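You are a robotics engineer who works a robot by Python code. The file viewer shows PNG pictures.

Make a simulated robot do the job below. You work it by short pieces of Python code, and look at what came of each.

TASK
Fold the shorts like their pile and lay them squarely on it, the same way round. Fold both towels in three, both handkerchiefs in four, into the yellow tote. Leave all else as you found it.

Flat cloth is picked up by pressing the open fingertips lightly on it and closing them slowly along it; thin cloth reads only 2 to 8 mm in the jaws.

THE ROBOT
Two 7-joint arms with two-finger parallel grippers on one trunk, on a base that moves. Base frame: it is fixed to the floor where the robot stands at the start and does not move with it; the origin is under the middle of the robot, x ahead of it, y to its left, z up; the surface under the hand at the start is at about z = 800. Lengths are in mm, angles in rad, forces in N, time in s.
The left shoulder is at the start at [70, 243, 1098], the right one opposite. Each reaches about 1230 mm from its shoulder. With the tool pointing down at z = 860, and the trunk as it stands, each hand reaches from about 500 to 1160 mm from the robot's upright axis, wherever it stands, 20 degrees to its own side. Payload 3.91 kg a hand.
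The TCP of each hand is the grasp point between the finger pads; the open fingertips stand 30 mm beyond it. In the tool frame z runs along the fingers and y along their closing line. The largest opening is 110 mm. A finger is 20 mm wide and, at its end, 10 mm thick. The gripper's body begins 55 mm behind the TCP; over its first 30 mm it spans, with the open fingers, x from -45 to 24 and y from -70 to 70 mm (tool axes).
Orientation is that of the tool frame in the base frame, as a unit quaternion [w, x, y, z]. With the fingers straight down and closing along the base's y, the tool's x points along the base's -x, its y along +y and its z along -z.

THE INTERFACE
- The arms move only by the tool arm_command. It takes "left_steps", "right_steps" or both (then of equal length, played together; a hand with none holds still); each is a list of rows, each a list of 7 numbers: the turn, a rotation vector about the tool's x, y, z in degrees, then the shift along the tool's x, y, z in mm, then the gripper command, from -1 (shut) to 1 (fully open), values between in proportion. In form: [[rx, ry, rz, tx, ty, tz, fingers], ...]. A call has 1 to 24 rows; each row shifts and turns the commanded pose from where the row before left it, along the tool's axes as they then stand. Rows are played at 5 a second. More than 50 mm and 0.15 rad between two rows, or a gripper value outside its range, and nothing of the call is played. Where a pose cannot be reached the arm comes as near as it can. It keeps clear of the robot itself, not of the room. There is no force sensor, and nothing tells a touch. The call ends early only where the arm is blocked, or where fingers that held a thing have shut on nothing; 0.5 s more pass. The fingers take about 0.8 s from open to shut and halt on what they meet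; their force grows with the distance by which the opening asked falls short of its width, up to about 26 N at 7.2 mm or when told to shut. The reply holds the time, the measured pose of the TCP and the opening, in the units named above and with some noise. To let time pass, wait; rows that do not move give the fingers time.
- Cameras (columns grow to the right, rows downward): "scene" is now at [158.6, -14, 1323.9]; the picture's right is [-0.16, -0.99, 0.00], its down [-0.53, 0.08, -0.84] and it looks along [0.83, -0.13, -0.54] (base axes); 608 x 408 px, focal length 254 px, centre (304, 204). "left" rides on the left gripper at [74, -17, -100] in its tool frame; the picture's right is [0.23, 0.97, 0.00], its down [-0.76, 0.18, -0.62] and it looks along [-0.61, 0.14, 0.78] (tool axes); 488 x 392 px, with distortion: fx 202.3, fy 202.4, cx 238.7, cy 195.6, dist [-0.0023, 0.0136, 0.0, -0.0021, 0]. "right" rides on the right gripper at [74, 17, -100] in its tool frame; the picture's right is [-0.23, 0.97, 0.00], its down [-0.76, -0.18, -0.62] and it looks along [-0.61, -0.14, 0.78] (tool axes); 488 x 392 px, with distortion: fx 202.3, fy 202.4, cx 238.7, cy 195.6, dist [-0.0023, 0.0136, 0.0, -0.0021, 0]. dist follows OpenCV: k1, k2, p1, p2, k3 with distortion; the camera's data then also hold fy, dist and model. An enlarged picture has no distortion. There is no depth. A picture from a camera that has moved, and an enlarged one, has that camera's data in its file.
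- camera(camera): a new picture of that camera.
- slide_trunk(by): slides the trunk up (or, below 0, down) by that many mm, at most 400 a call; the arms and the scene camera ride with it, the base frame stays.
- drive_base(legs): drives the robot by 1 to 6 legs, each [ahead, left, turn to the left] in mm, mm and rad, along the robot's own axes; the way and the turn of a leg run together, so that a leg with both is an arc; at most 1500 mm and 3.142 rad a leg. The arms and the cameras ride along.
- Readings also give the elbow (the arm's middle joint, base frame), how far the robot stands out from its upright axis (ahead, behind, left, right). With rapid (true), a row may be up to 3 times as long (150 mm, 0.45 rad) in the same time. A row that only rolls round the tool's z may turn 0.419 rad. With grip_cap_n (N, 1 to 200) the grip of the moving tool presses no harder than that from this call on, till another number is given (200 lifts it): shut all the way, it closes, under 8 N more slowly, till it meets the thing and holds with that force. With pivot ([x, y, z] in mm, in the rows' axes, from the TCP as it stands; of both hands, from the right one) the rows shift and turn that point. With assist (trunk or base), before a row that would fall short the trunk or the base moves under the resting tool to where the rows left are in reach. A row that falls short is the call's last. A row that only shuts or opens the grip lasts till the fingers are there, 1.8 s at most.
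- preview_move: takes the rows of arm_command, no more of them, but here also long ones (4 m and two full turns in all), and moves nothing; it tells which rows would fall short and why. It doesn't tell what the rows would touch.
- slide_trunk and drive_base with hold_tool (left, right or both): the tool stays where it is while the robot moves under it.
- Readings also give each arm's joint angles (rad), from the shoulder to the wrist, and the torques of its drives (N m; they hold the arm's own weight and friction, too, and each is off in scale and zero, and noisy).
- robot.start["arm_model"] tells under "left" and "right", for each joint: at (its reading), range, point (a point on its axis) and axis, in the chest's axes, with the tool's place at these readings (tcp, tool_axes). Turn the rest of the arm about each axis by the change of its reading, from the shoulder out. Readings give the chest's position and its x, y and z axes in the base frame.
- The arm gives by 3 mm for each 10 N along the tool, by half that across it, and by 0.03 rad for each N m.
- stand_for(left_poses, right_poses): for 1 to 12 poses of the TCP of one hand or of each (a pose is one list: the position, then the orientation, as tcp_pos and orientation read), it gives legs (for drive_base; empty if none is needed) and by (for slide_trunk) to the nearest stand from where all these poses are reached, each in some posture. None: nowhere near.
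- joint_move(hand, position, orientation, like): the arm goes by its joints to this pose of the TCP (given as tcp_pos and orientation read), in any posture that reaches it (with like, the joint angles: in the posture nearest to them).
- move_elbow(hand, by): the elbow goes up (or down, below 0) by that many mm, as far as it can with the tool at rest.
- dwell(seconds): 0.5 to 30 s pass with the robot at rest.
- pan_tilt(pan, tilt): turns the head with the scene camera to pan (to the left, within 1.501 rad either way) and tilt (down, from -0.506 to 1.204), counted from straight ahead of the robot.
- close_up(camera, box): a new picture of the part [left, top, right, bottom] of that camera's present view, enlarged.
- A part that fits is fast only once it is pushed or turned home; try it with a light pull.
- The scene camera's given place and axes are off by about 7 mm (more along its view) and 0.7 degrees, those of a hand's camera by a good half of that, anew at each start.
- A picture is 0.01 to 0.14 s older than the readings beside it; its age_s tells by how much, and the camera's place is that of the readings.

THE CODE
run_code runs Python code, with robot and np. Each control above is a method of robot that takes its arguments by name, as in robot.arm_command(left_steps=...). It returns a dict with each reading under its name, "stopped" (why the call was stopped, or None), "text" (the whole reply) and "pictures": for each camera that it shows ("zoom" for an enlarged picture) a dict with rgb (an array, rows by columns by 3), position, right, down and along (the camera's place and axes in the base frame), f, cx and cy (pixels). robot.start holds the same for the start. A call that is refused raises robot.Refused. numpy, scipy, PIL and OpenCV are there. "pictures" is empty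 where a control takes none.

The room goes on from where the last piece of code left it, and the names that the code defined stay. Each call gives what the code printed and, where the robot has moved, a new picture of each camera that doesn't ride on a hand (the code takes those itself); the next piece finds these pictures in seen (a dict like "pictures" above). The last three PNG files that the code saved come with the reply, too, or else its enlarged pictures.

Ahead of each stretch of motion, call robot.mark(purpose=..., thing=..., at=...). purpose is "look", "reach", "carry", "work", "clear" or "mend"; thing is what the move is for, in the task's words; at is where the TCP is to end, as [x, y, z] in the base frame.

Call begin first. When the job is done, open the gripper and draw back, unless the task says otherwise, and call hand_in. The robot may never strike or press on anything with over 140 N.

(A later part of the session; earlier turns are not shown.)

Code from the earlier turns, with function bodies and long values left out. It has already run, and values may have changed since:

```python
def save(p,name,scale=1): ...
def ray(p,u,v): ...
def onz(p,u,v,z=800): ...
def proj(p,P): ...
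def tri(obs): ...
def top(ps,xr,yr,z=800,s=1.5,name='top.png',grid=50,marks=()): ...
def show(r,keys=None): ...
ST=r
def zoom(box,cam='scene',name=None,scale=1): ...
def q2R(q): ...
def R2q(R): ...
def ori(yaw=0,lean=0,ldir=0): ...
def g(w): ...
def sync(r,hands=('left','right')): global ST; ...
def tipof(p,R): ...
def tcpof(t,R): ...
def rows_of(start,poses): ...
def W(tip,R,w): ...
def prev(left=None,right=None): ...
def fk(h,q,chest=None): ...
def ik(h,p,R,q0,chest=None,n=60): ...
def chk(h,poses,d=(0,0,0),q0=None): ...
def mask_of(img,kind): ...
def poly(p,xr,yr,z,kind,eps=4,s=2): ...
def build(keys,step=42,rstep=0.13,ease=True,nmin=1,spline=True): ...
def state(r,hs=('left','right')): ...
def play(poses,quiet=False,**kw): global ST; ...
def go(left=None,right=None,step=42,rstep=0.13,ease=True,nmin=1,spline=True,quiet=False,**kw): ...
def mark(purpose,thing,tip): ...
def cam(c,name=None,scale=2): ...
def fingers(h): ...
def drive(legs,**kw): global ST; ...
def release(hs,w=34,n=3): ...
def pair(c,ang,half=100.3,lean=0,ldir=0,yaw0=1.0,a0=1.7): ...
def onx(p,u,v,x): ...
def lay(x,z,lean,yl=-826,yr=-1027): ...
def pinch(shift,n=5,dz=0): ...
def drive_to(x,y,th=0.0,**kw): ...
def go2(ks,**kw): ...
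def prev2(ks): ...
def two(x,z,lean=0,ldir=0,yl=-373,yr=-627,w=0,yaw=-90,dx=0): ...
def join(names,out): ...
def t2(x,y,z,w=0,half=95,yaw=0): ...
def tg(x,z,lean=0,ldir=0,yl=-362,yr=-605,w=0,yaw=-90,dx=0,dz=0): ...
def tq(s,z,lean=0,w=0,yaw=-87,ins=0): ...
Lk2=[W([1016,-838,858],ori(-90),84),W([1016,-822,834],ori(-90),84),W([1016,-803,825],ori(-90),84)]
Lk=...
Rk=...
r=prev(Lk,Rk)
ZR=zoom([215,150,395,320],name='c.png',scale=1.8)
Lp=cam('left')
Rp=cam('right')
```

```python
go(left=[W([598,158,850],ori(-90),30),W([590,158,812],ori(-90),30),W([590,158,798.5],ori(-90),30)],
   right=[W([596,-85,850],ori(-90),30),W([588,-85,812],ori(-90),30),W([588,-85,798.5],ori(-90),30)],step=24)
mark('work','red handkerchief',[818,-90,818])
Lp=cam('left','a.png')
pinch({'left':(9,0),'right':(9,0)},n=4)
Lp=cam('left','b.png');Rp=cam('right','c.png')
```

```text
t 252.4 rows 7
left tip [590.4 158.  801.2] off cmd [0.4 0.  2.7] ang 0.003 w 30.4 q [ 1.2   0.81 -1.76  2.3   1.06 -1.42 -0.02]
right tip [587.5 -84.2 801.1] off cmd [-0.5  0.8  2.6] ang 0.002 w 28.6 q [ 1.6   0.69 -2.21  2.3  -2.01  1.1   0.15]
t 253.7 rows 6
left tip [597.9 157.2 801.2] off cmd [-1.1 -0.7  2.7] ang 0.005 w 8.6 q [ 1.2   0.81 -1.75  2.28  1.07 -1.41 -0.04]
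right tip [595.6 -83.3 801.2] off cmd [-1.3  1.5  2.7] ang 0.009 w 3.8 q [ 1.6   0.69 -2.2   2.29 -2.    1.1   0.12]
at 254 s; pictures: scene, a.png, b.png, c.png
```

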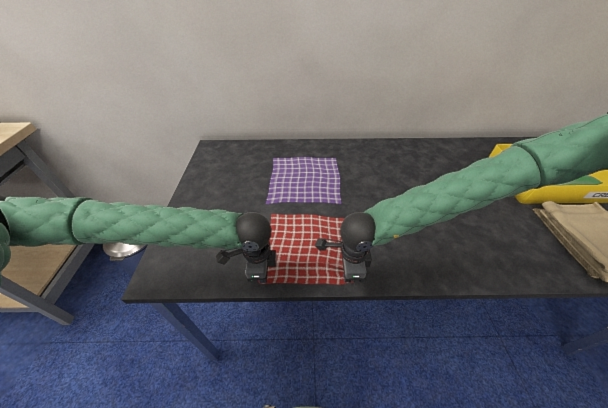

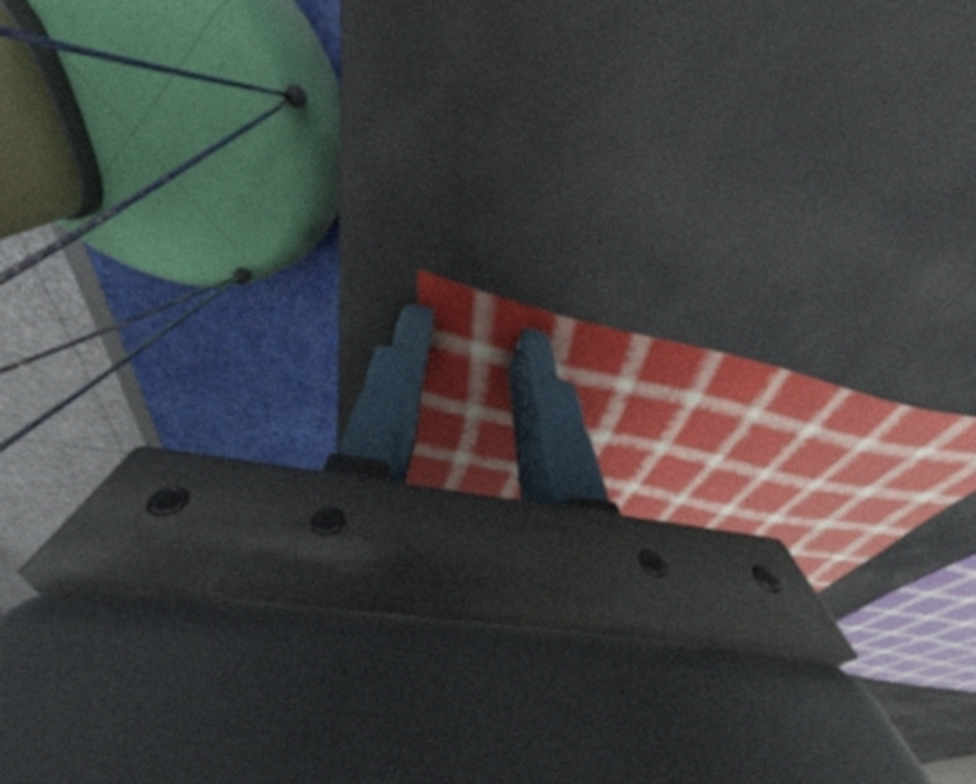

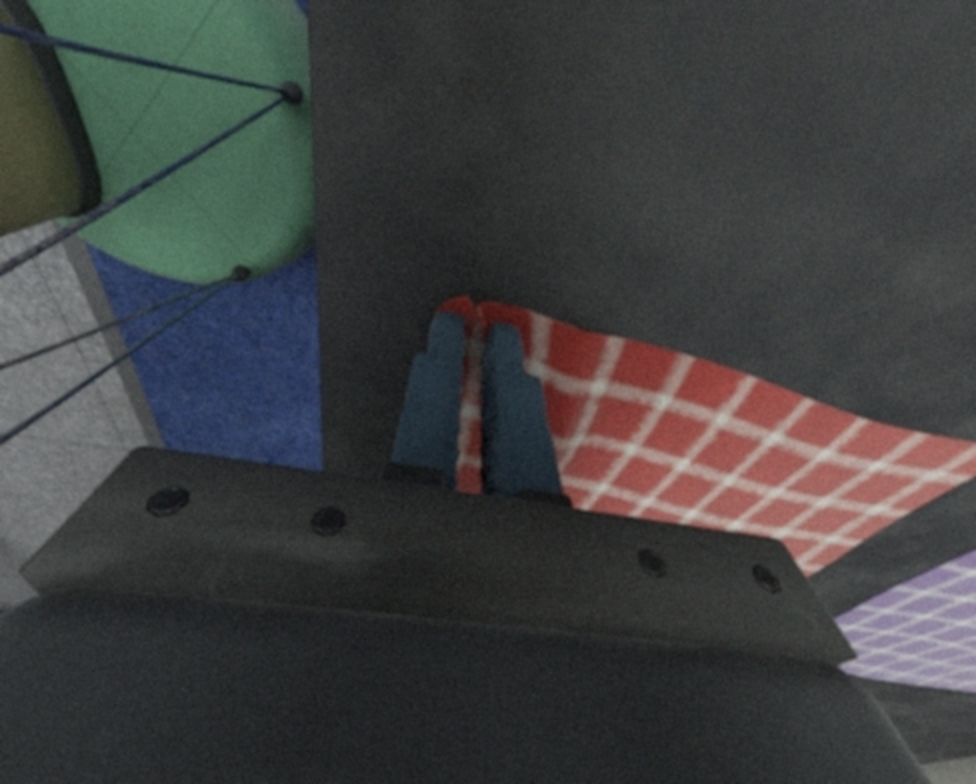

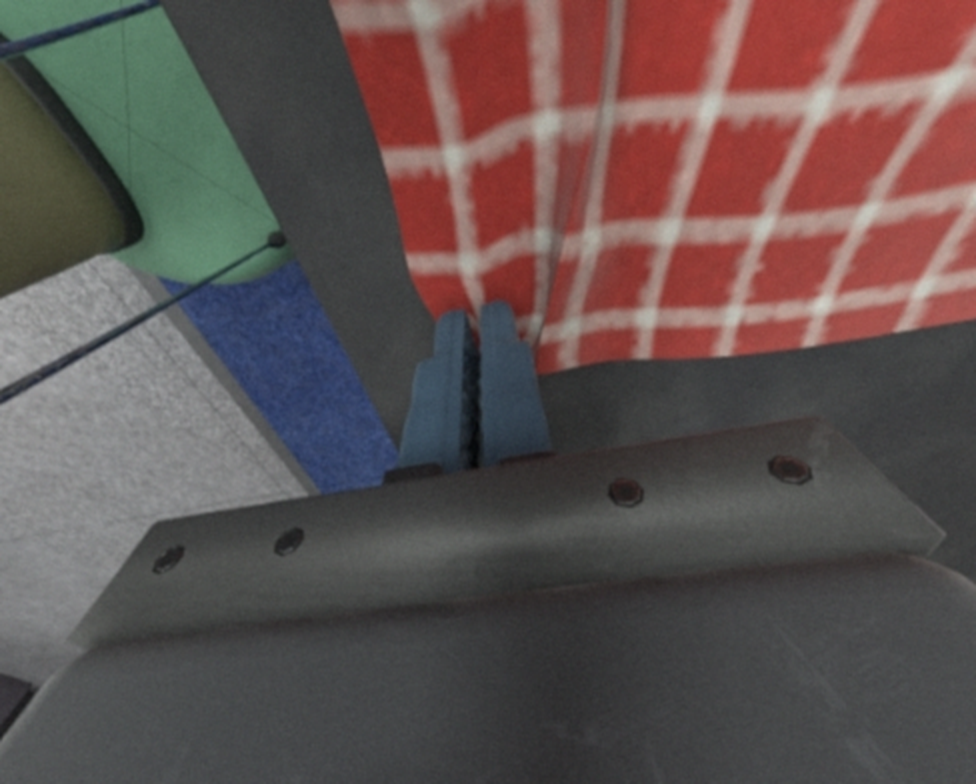

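```python
go(left=[W([603,157,825],ori(-90),0),W([625,156,862],ori(-90,3),0)],right=[W([601,-85,825],ori(-90),0),W([623,-86,862],ori(-90,3),0)],step=20)
Lp=cam('left','b.png');Rp=cam('right','c.png')
ZR=zoom([215,170,395,320],name='a.png',scale=1.8)
```

```text
STOPPED stopped in row 3 (left hand): the held thing left the tool; the commanded pose is now the measured one
clock: 254.7
left_tcp_pos: [607.9, 157.4, 866.8]
left_orientation: [-0.004, 0.707, 0.707, -0.006]
left_gripper_width: 0.0
left_joint angles: [1.243, 0.815, -1.717, 2.295, 1.15, -1.438, -0.045]
left_joint torques: [31.74, 3.91, 10.82, 0.48, -0.25, -0.15, -0.3]
left_elbow: [545.0, 648.0, 1143.0]
right_tcp_pos: [605.9, -84.2, 867.2]
right_orientation: [-0.006, 0.707, 0.707, -0.006]
right_gripper_width: 1.8
right_joint angles: [1.658, 0.698, -2.183, 2.3, -1.906, 1.117, 0.089]
right_joint torques: [37.49, -2.99, 13.71, 5.16, -0.15, 0.52, 0.7]
right_elbow: [606.0, -529.0, 1292.0]
left joints allow a turn about the tool's z of: [3.142, -3.316]
right joints allow a turn about the tool's z of: [3.142, -3.142]
trunk travel left (down, up): [-721.0, 219.0]
robot x, y, heading: [102.2, 36.3, 0.007]
stands out: [600.0, 270.0, 700.0, 660.0]
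chest position: [111.8, 37.3, 1274.8]
chest axes: [[1.0, 0.0011, -0.0086], [-0.0011, 1.0, -0.0001], [0.0086, 0.0001, 1.0]]
head pan, tilt: [0.0, 0.799]
stopped in row 3 (left hand): the held thing left the tool; the commanded pose is now the measured one
left tip [607.5 157.3 836.8] off cmd [-18.7   1.4 -25.2] ang 0.038 w 0.0 q [ 1.24  0.82 -1.72  2.3   1.15 -1.44 -0.04]
right tip [605.4 -84.2 837.2] off cmd [-18.7   1.8 -24.8] ang 0.035 w 1.8 q [ 1.66  0.7  -2.18  2.3  -1.91  1.12  0.09]
Traceback (most recent call last):
  File "code81", line 2, in <module>
    go(left=[W([603,157,825],ori(-90),0),W([625,156,862],ori(-90,3),0)],right=[W([601,-85,825],ori(-90),0),W([623,-86,862],ori(-90,3),0)],step=20)
    ~~^^^^^^^^^^^^^^^^^^^^^^^^^^^^^^^^^^^^^^^^^^^^^^^^^^^^^^^^^^^^^^^^^^^^^^^^^^^^^^^^^^^^^^^^^^^^^^^^^^^^^^^^^^^^^^^^^^^^^^^^^^^^^^^^^^^^^^^^^^^^
  File "code11", line 42, in go
    return play(build(keys,step,rstep,ease,nmin,spline),quiet,**kw)
  File "code11", line 35, in play
    print('STOPPED',r['stopped']); print(r['text']); state(r,hs); sync(r,hs); raise RuntimeError('stopped')
                                                                              ^^^^^^^^^^^^^^^^^^^^^^^^^^^^^
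RuntimeError: stopped
at 255 s; pictures: scene
```

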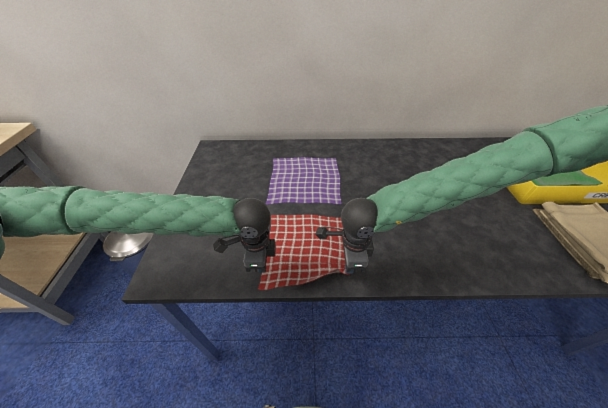

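```python
Lp=cam('left');Rp=cam('right','c.png')
top(Lp,(530,690),(80,220),802,5,'b.png',20,fingers('left'))
ZR=zoom([230,190,380,310],name='a.png',scale=1.8)
```

```text
at 255 s; pictures: c.png, b.png, a.png
```

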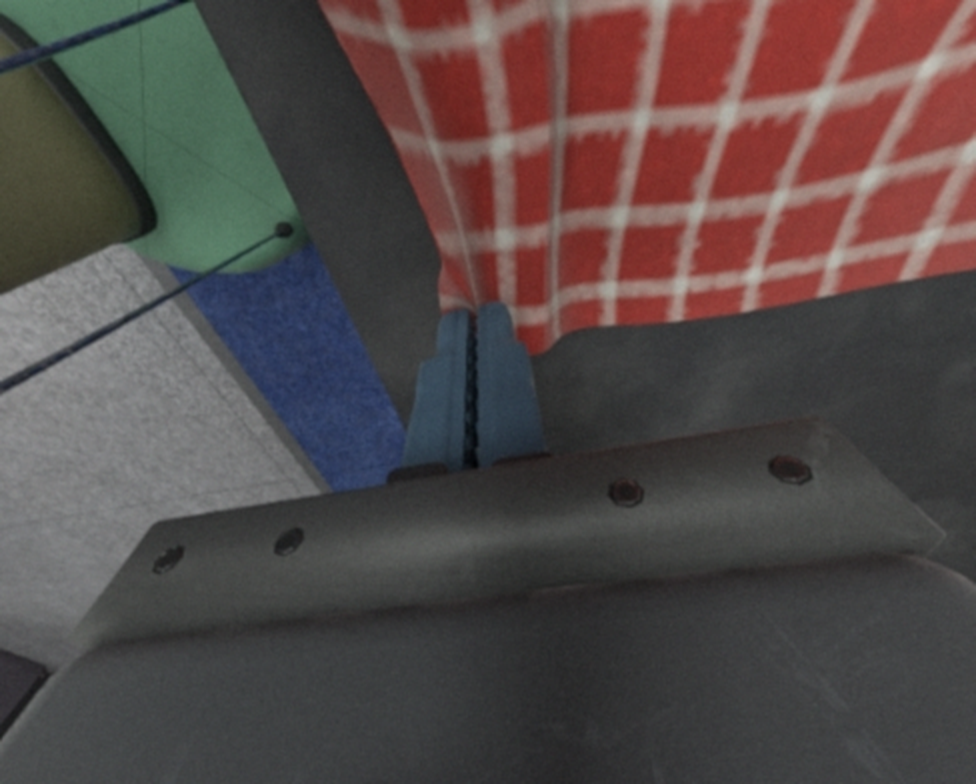

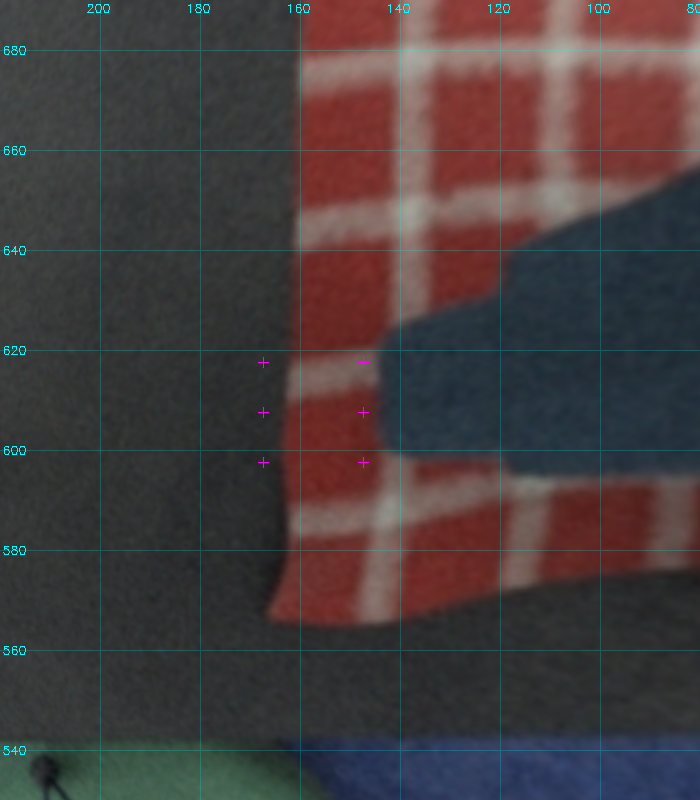

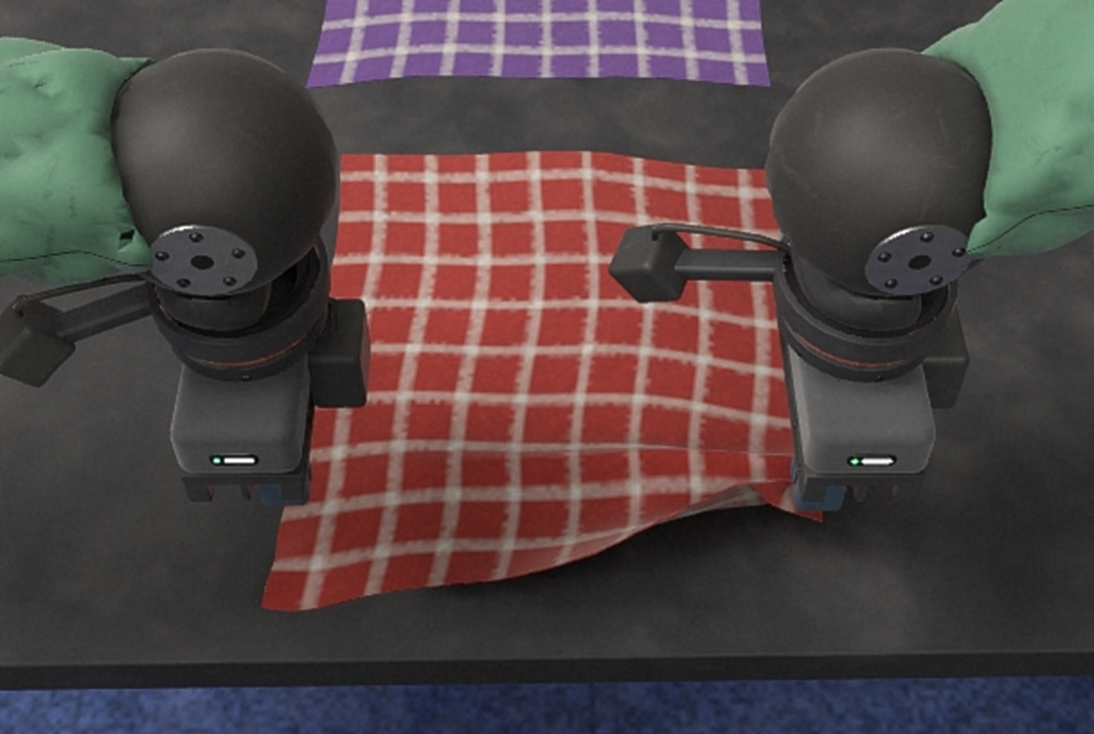

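```python
mark('mend','red handkerchief',[593,146,800])
go(left=[W([598,150,824],ori(-90),48),W([593,146,810],ori(-90),48),W([593,146,799],ori(-90),48)],step=10)
pinch({'left':(14,0)},n=6)
Lp=cam('left','b.png')
```

```text
t 256.0 rows 5
left tip [592.9 146.1 801.2] off cmd [-0.1  0.2  2.2] ang 0.003 w 48.1 q [ 1.19  0.79 -1.75  2.28  1.06 -1.42 -0.01]
t 257.7 rows 8
left tip [606.7 146.2 801.2] off cmd [-0.3  0.2  2.2] ang 0.002 w 4.9 q [ 1.2   0.78 -1.74  2.26  1.08 -1.42 -0.03]
at 258 s; pictures: scene, b.png
```

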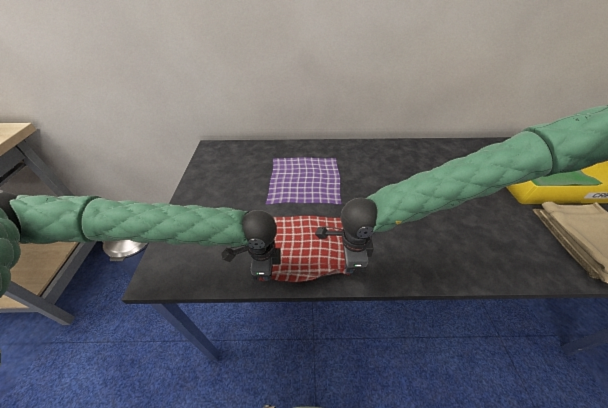

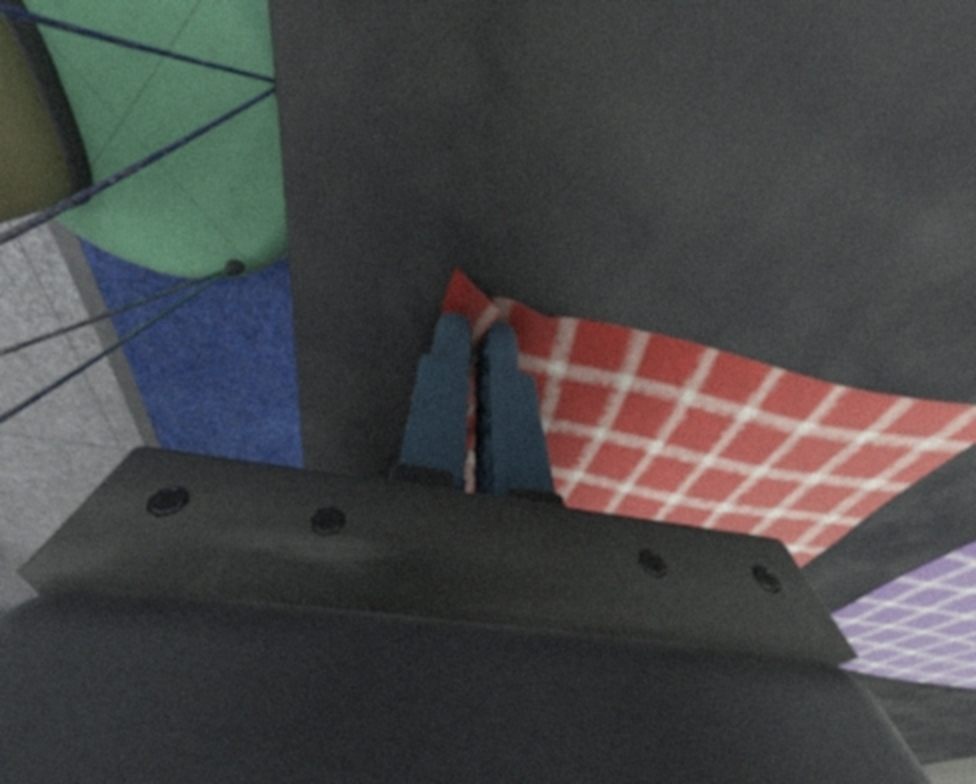

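```python
mark('work','red handkerchief',[700,-88,905])
go(left=[W([614,147,822],ori(-90),0),W([655,150,862],ori(-90,4),0),W([705,152,884],ori(-90,10),0)],
   right=[W([611,-85,845],ori(-90),0),W([650,-87,885],ori(-90,4),0),W([700,-88,908],ori(-90,10),0)],step=22)
Lp=cam('left');Rp=cam('right')
top(Lp,(660,900),(40,220),802,3,'t1.png',20)
top(Rp,(660,900),(-160,20),802,3,'t2.png',20)
join(['t1.png','t2.png'],'b.png')
ZR=zoom([230,170,380,290],name='a.png',scale=1.8)
```

```text
t 260.5 rows 8
left tip [705.3 152.7 883.7] off cmd [ 0.3  0.8 -0.2] ang 0.004 w 2.0 q [ 1.32  0.76 -1.62  2.06  1.47 -1.5  -0.26]
right tip [700.1 -86.9 907.7] off cmd [-0.1  1.  -0.2] ang 0.008 w 1.8 q [ 1.74  0.7  -2.08  2.09 -1.49  1.19 -0.26]
at 261 s; pictures: scene, b.png, a.png
```

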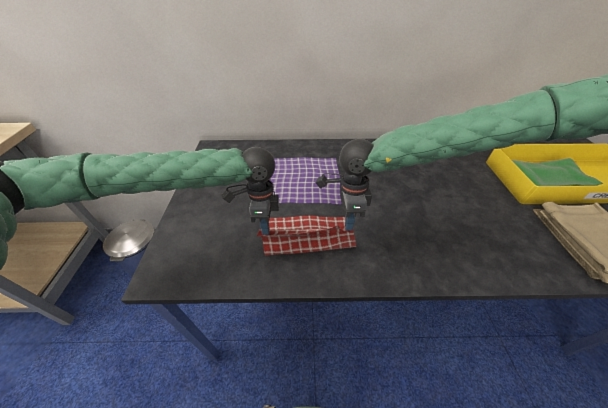

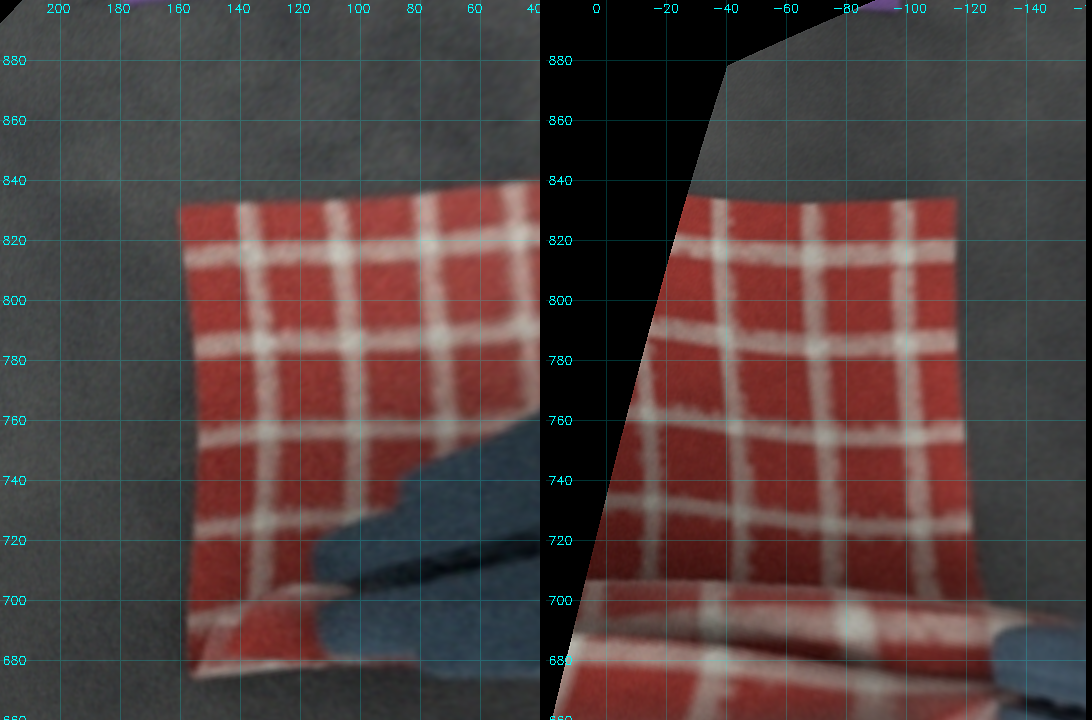

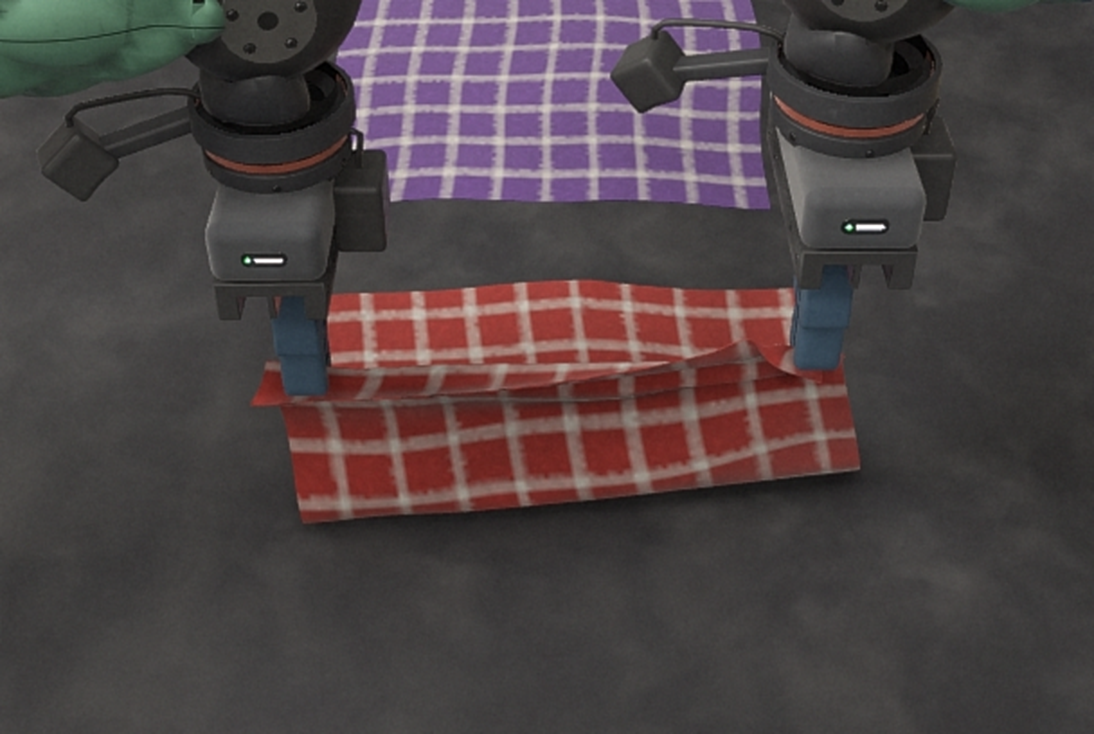

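```python
go(left=[W([750,146,852],ori(-90,26),0),W([786,142,816],ori(-90,42),0)],
   right=[W([760,-94,864],ori(-90,26),0),W([804,-99,816],ori(-90,42),0)],step=20,rstep=0.12)
Lp=cam('left','b.png');Rp=cam('right','c.png')
ZR=zoom([230,170,380,290])
top(ZR,(660,880),(-150,200),804,3,'a.png',20)
```

```text
t 262.8 rows 8
left tip [786.1 142.6 815.6] off cmd [ 0.   0.7 -0.4] ang 0.005 w 2.0 q [ 1.24  0.54 -1.62  1.49  1.89 -1.74 -0.6 ]
right tip [804.6 -98.2 816. ] off cmd [0.5 0.6 0.1] ang 0.007 w 1.8 q [ 1.51  0.51 -2.04  1.46 -0.99  1.53 -0.77]
at 263 s; pictures: scene, b.png, c.png, a.png
```

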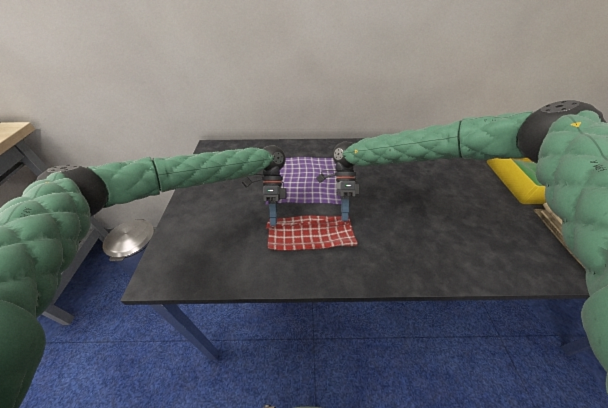

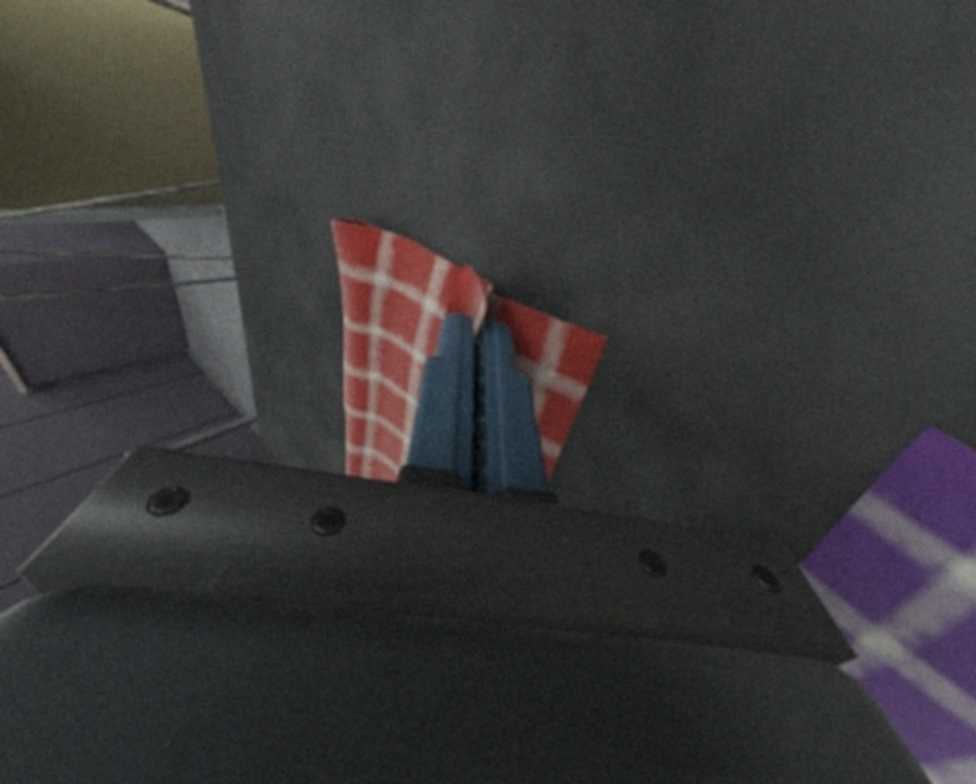

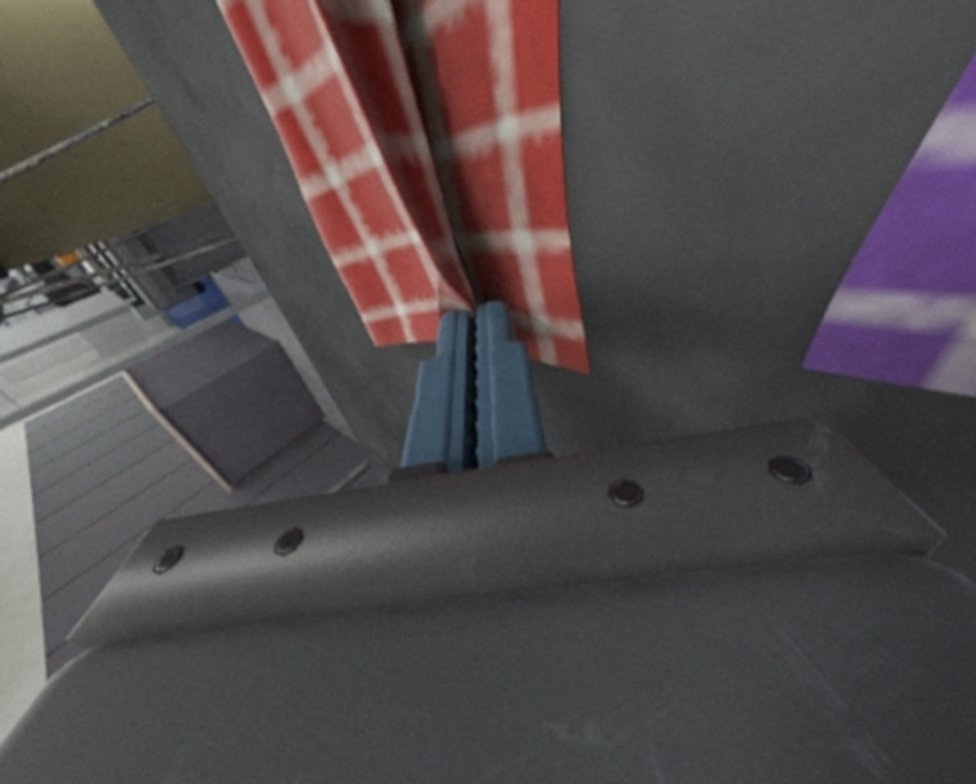

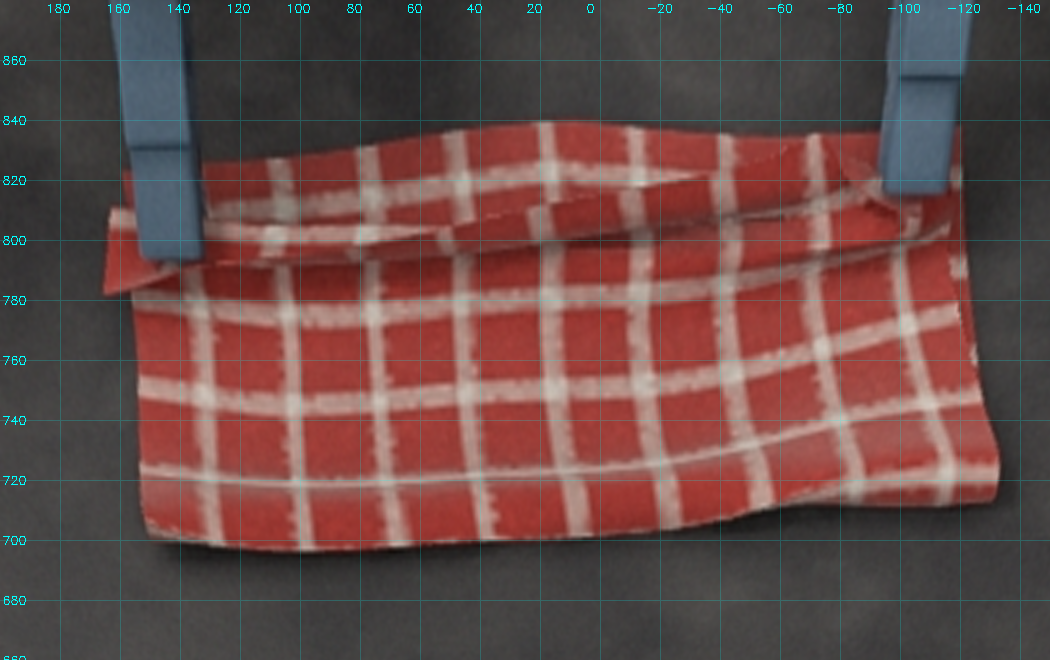

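```python
go(left=[W([780,142,816],ori(-90,42),0)],right=[W([797,-99,816],ori(-90,42),0)],step=10,quiet=True)
mark('clear','red handkerchief',[815,-90,900])
release(['left','right'],26,3)
go(left=[W([803,143,842],ori(-90,36),36),W([800,170,900],ori(-70,10),50)],right=[W([820,-99,842],ori(-90,36),36),W([815,-120,900],ori(-70,10),50)],step=30,rstep=0.14)
ZR=zoom([240,190,370,275],name='b.png',scale=1.8)
top(ZR,(660,880),(-150,200),804,3,'a.png',20)
```

```text
t 266.8 rows 6
left tip [800.3 170.6 899.4] off cmd [ 0.3  0.6 -0.5] ang 0.003 w 50.4 q [ 1.38  0.72 -1.62  1.86  1.53 -1.52 -0.08]
right tip [ 814.5 -119.5  900.3] off cmd [-0.6  0.4  0.4] ang 0.007 w 50.6 q [ 1.7   0.69 -2.04  1.84 -1.41  1.25 -0.84]
at 267 s; pictures: scene, b.png, a.png
```

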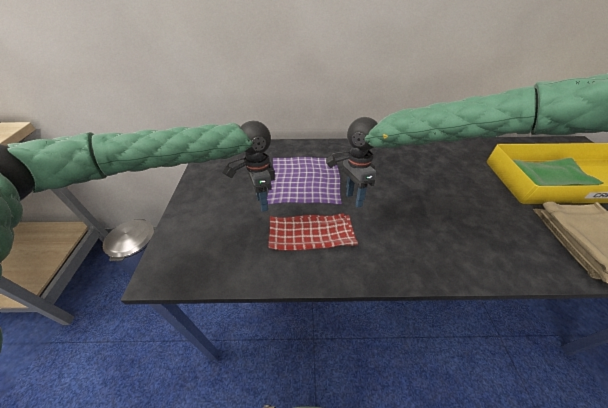

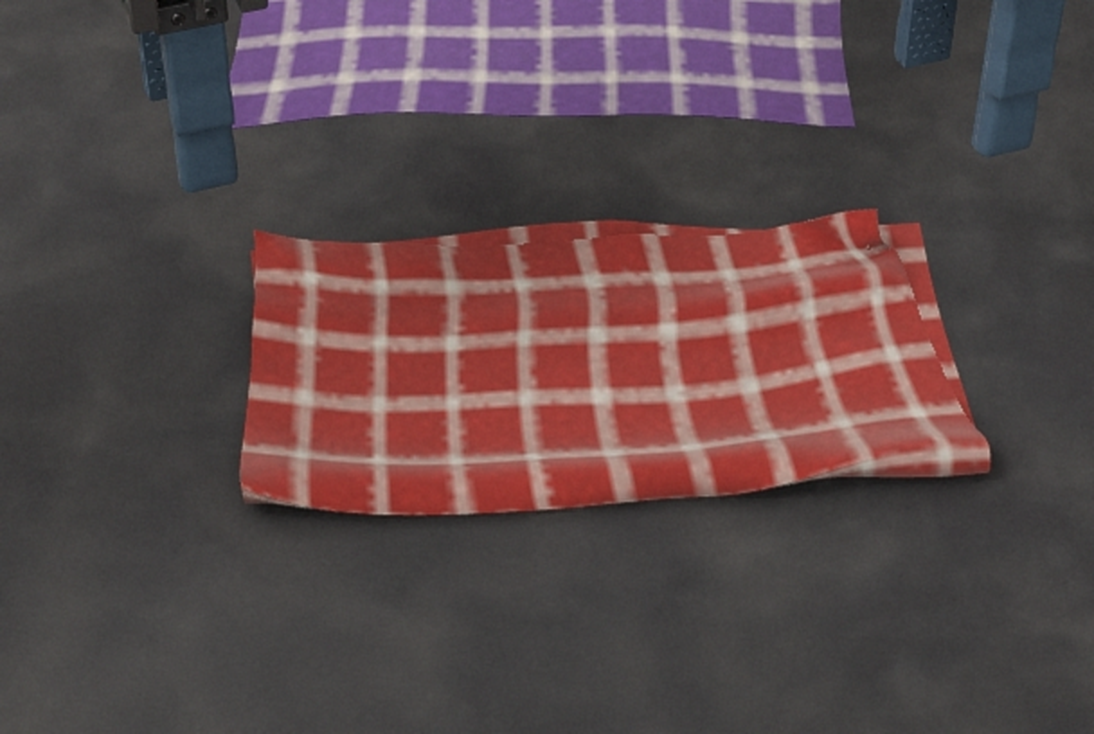

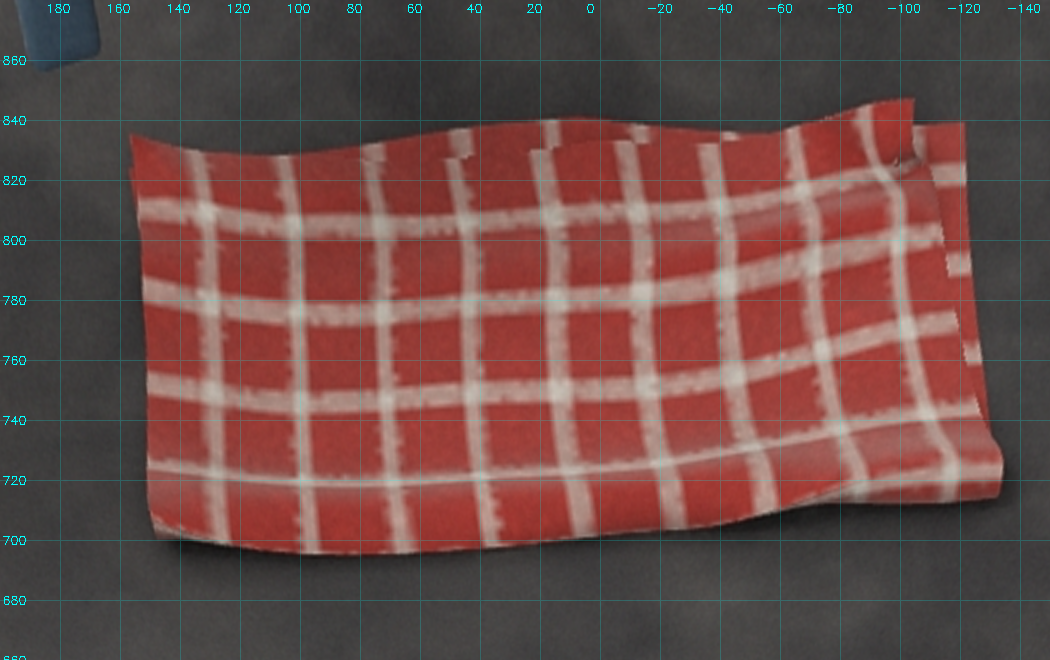

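```python
ZPu=zoom([255,145,355,212])
top(ZPu,(870,1220),(-140,210),802,3,'a.png',20)
r=prev([W([1156,156,850],ori(-90),48),W([1156,156,799],ori(-90),48),W([945,158,816],ori(-90,40,180),48)],[W([1156,-86,850],ori(-90),48),W([1156,-86,799],ori(-90),48),W([945,-84,816],ori(-90,40,180),48)])
```

```text
every row is in reach
at 267 s; pictures: scene, a.png
```

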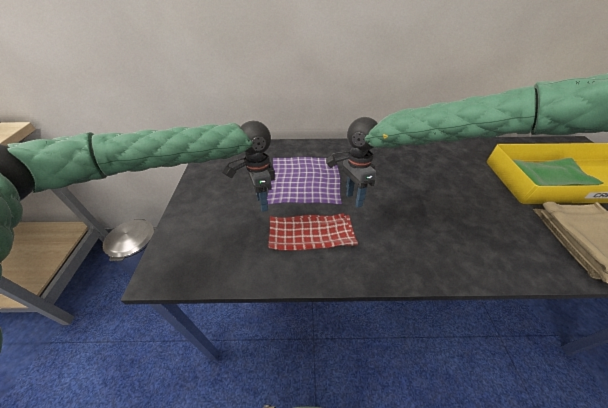

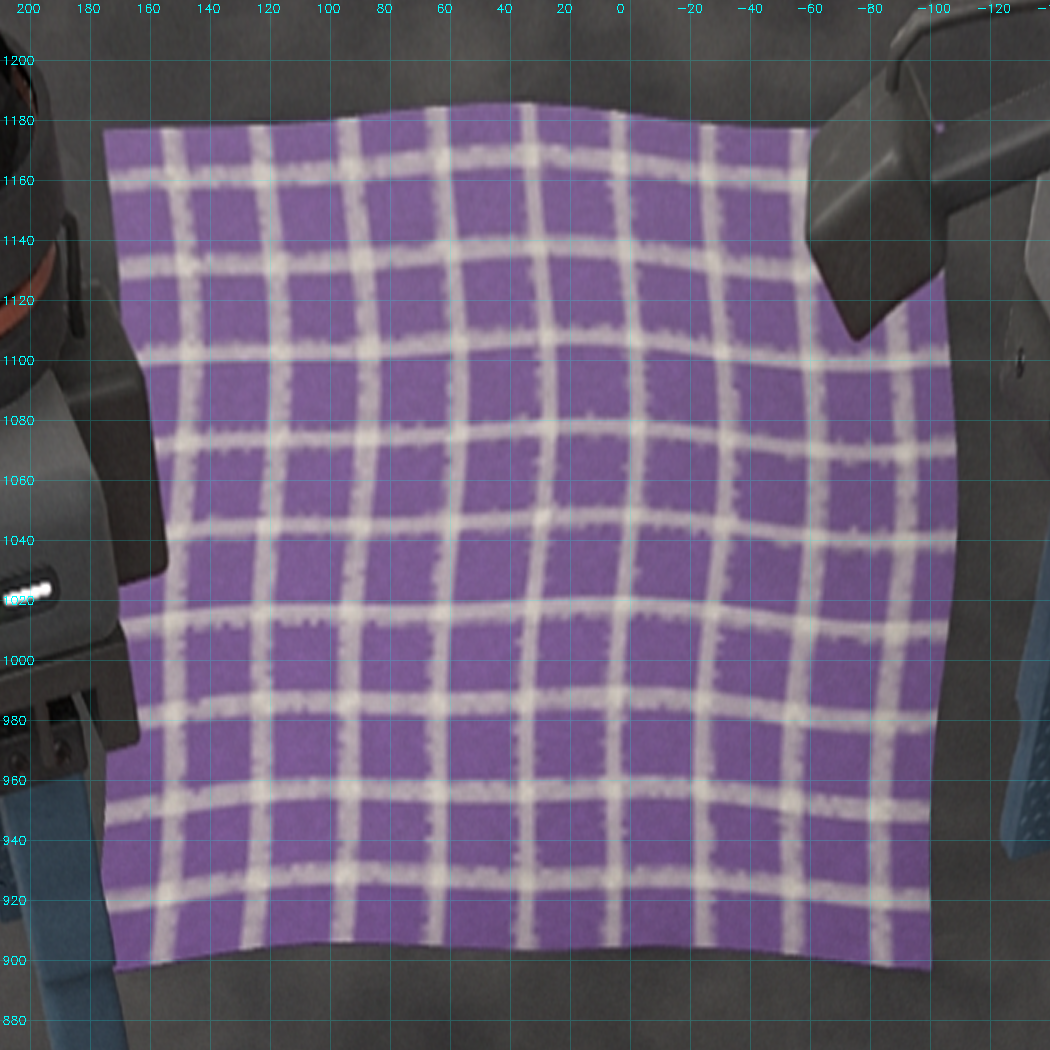

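```python
mark('reach','purple handkerchief',[1151,-85,800])
go(left=[W([1050,160,890],ori(-88),48),W([1151,156,835],ori(-90),48)],right=[W([1050,-95,890],ori(-88),48),W([1151,-85,835],ori(-90),48)],step=40)
Lp=cam('left');Rp=cam('right')
top(Lp,(1090,1210),(110,210),802,5,'t1.png',20,fingers('left'))
top(Rp,(1090,1210),(-140,-40),802,5,'t2.png',20,fingers('right'))
join(['t1.png','t2.png'],'b.png')
```

```text
t 269.4 rows 10
left tip [1150.8  157.5  835.4] off cmd [-0.2  1.5  0.4] ang 0.002 w 47.3 q [ 1.36  0.23 -1.58  0.74  1.47 -1.38 -1.05]
right tip [1150.3  -85.4  836.5] off cmd [-0.8 -0.4  1.5] ang 0.003 w 47.5 q [ 1.49  0.22 -1.94  0.76 -1.35  1.24 -1.05]
at 269 s; pictures: scene, b.png
```

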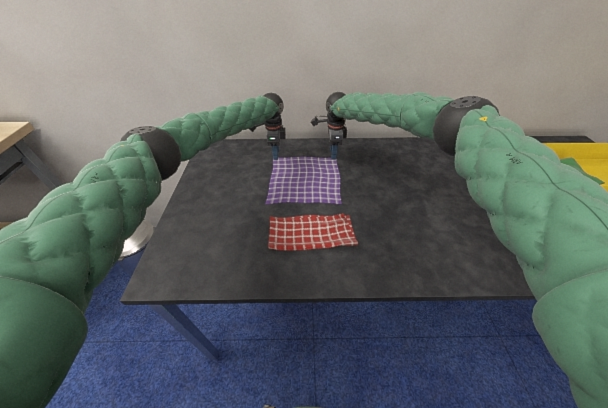

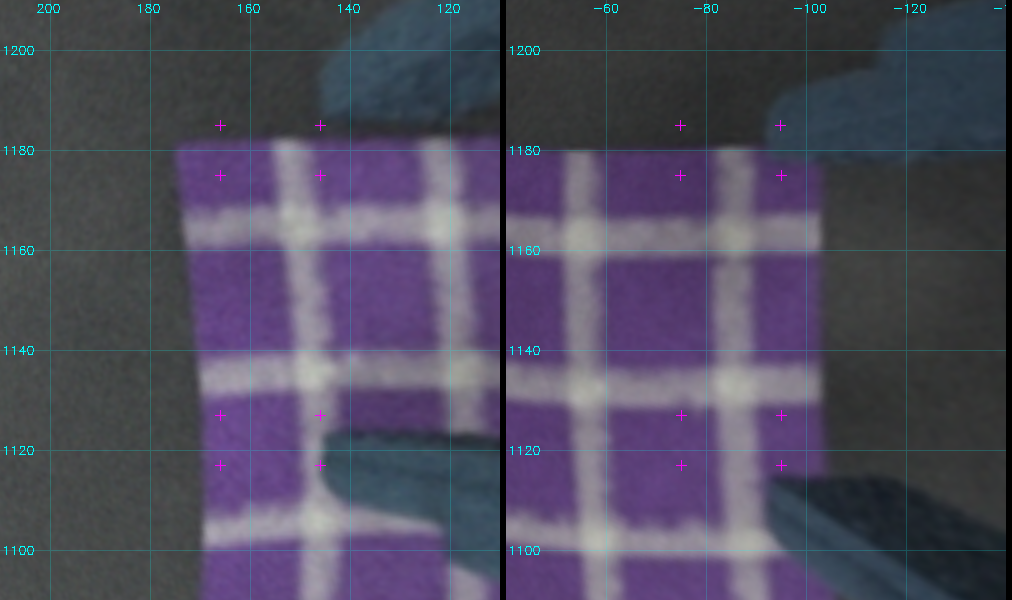

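```python
go(left=[W([1154.5,152.5,812],ori(-90),48),W([1154.5,152.5,798.5],ori(-90),48)],right=[W([1153.5,-85,812],ori(-90),48),W([1153.5,-85,798],ori(-90),48)],step=14)
mark('work','purple handkerchief',[950,-82,816])
pinch({'left':(-18,0),'right':(-18,0)},n=6)
go(left=[W([1128,153,822],ori(-90),0),W([1090,154,862],ori(-90,4,180),0),W([1042,155,882],ori(-90,10,180),0)],
   right=[W([1127,-85,822],ori(-90),0),W([1090,-84,862],ori(-90,4,180),0),W([1042,-83,882],ori(-90,10,180),0)],step=22)
ZPu=zoom([255,140,355,212],name='b.png',scale=1.6)
top(ZPu,(870,1100),(-140,210),802,3,'a.png',20)
```

```text
t 270.4 rows 3
left tip [1154.8  153.7  801.2] off cmd [0.3 1.1 2.7] ang 0.003 w 47.3 q [ 1.34  0.19 -1.6   0.65  1.48 -1.33 -1.09]
right tip [1153.1  -84.9  800.6] off cmd [-0.4  0.1  2.6] ang 0.0 w 47.5 q [ 1.44  0.18 -1.93  0.67 -1.35  1.22 -1.09]
t 272.0 rows 8
left tip [1137.5  152.8  801.2] off cmd [0.9 0.3 2.7] ang 0.004 w 4.9 q [ 1.34  0.24 -1.61  0.77  1.47 -1.33 -1.02]
right tip [1136.6  -84.2  800.6] off cmd [1.1 0.7 2.6] ang 0.004 w 2.0 q [ 1.46  0.23 -1.94  0.78 -1.36  1.2  -1.04]
t 273.9 rows 7
left tip [1042.   156.3  881.5] off cmd [-0.1  1.3 -0.5] ang 0.003 w 2.0 q [ 1.42  0.52 -1.65  1.39  1.31 -1.28 -0.65]
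right tip [1042.4  -82.4  882.6] off cmd [0.4 0.6 0.6] ang 0.001 w 2.0 q [ 1.66  0.46 -2.04  1.4  -1.57  1.05 -0.61]
at 275 s; pictures: scene, b.png, a.png
```

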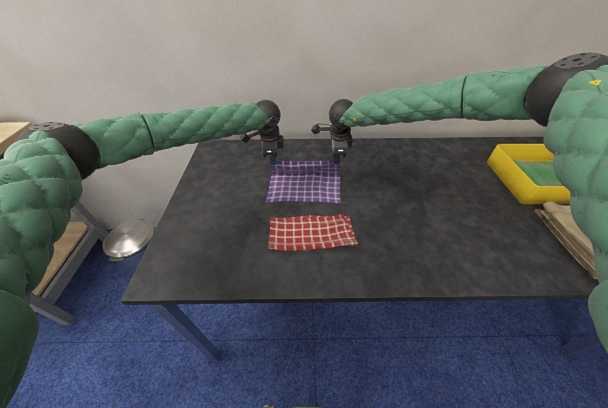

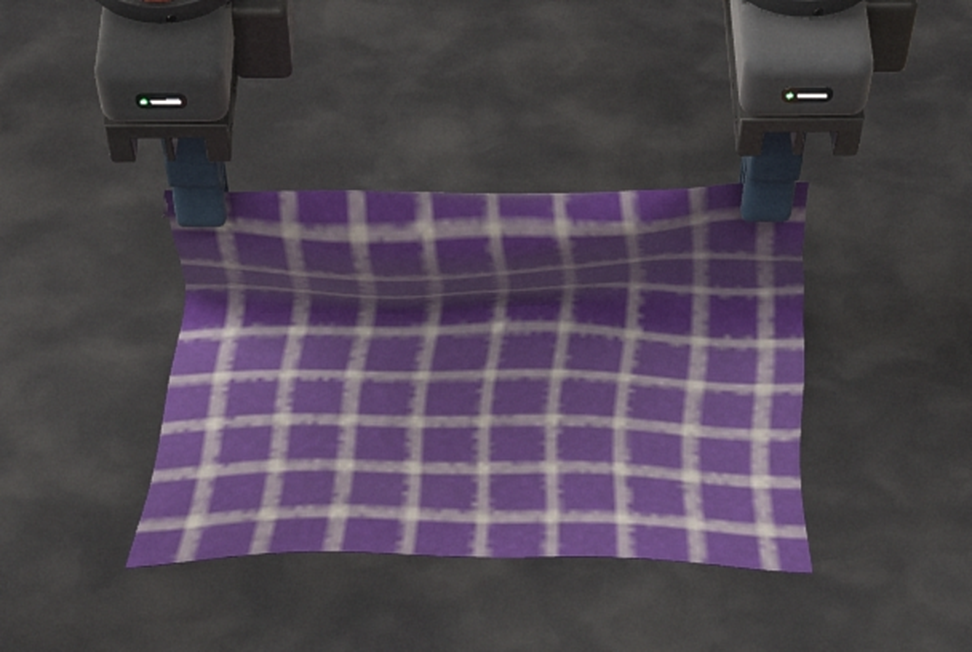

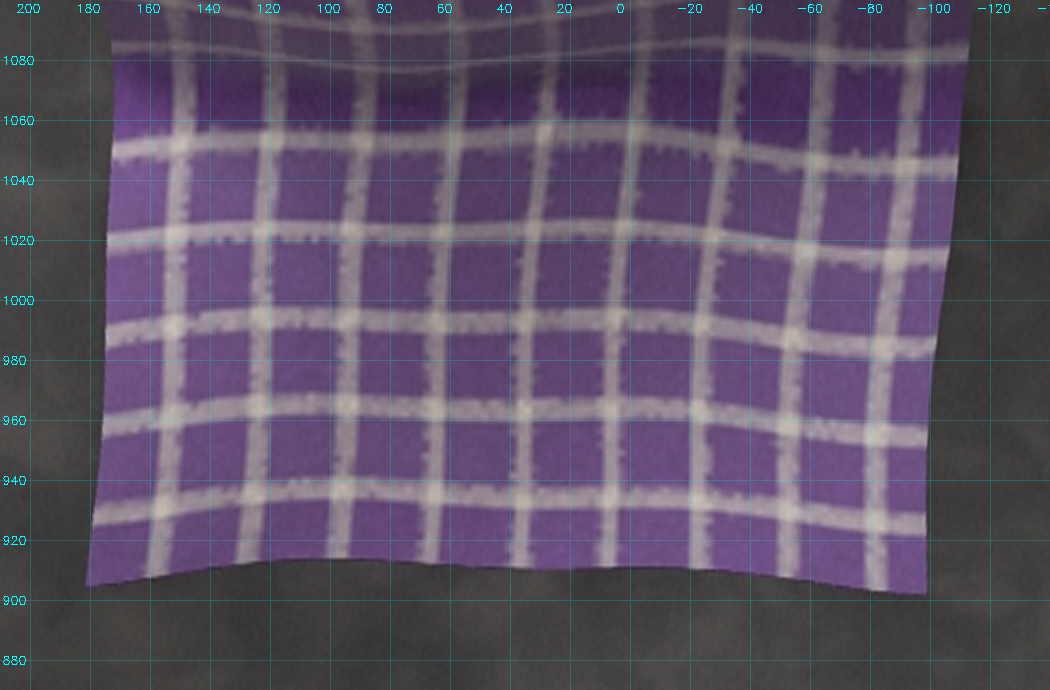

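```python
go(left=[W([996,157,852],ori(-90,26,180),0),W([959,159,816],ori(-90,42,180),0)],
   right=[W([995,-82,852],ori(-90,26,180),0),W([957,-80,816],ori(-90,42,180),0)],step=20,rstep=0.12)
mark('clear','purple handkerchief',[930,-100,900])
release(['left','right'],26,3)
go(left=[W([936,159,842],ori(-90,36,180),36),W([915,175,905],ori(-60,10,180),55)],right=[W([934,-80,842],ori(-90,36,180),36),W([900,-110,905],ori(-60,10,180),55)],step=30,rstep=0.14)
ZR=zoom([240,150,370,260],name='b.png',scale=1.8)
top(ZR,(680,1080),(-150,200),804,2.5,'a.png',20)
```

```text
t 276.4 rows 7
left tip [958.9 159.8 815.7] off cmd [-0.   0.7 -0.3] ang 0.003 w 2.0 q [ 1.28  0.67 -1.75  1.8   0.48 -1.11 -0.07]
right tip [957.7 -79.1 817.5] off cmd [0.7 0.9 1.5] ang 0.003 w 2.0 q [ 1.58  0.57 -2.15  1.81 -2.61  0.98  0.22]
t 280.0 rows 7
left tip [914.8 176.1 905. ] off cmd [-0.1  1.1  0.1] ang 0.003 w 55.1 q [ 1.36  0.7  -1.57  1.77  1.23 -1.39  0.06]
right tip [ 900.1 -109.1  905.6] off cmd [0.1 0.8 0.6] ang 0.003 w 56.0 q [ 1.8   0.62 -2.16  1.81 -1.68  1.02 -0.88]
at 280 s; pictures: scene, b.png, a.png
```

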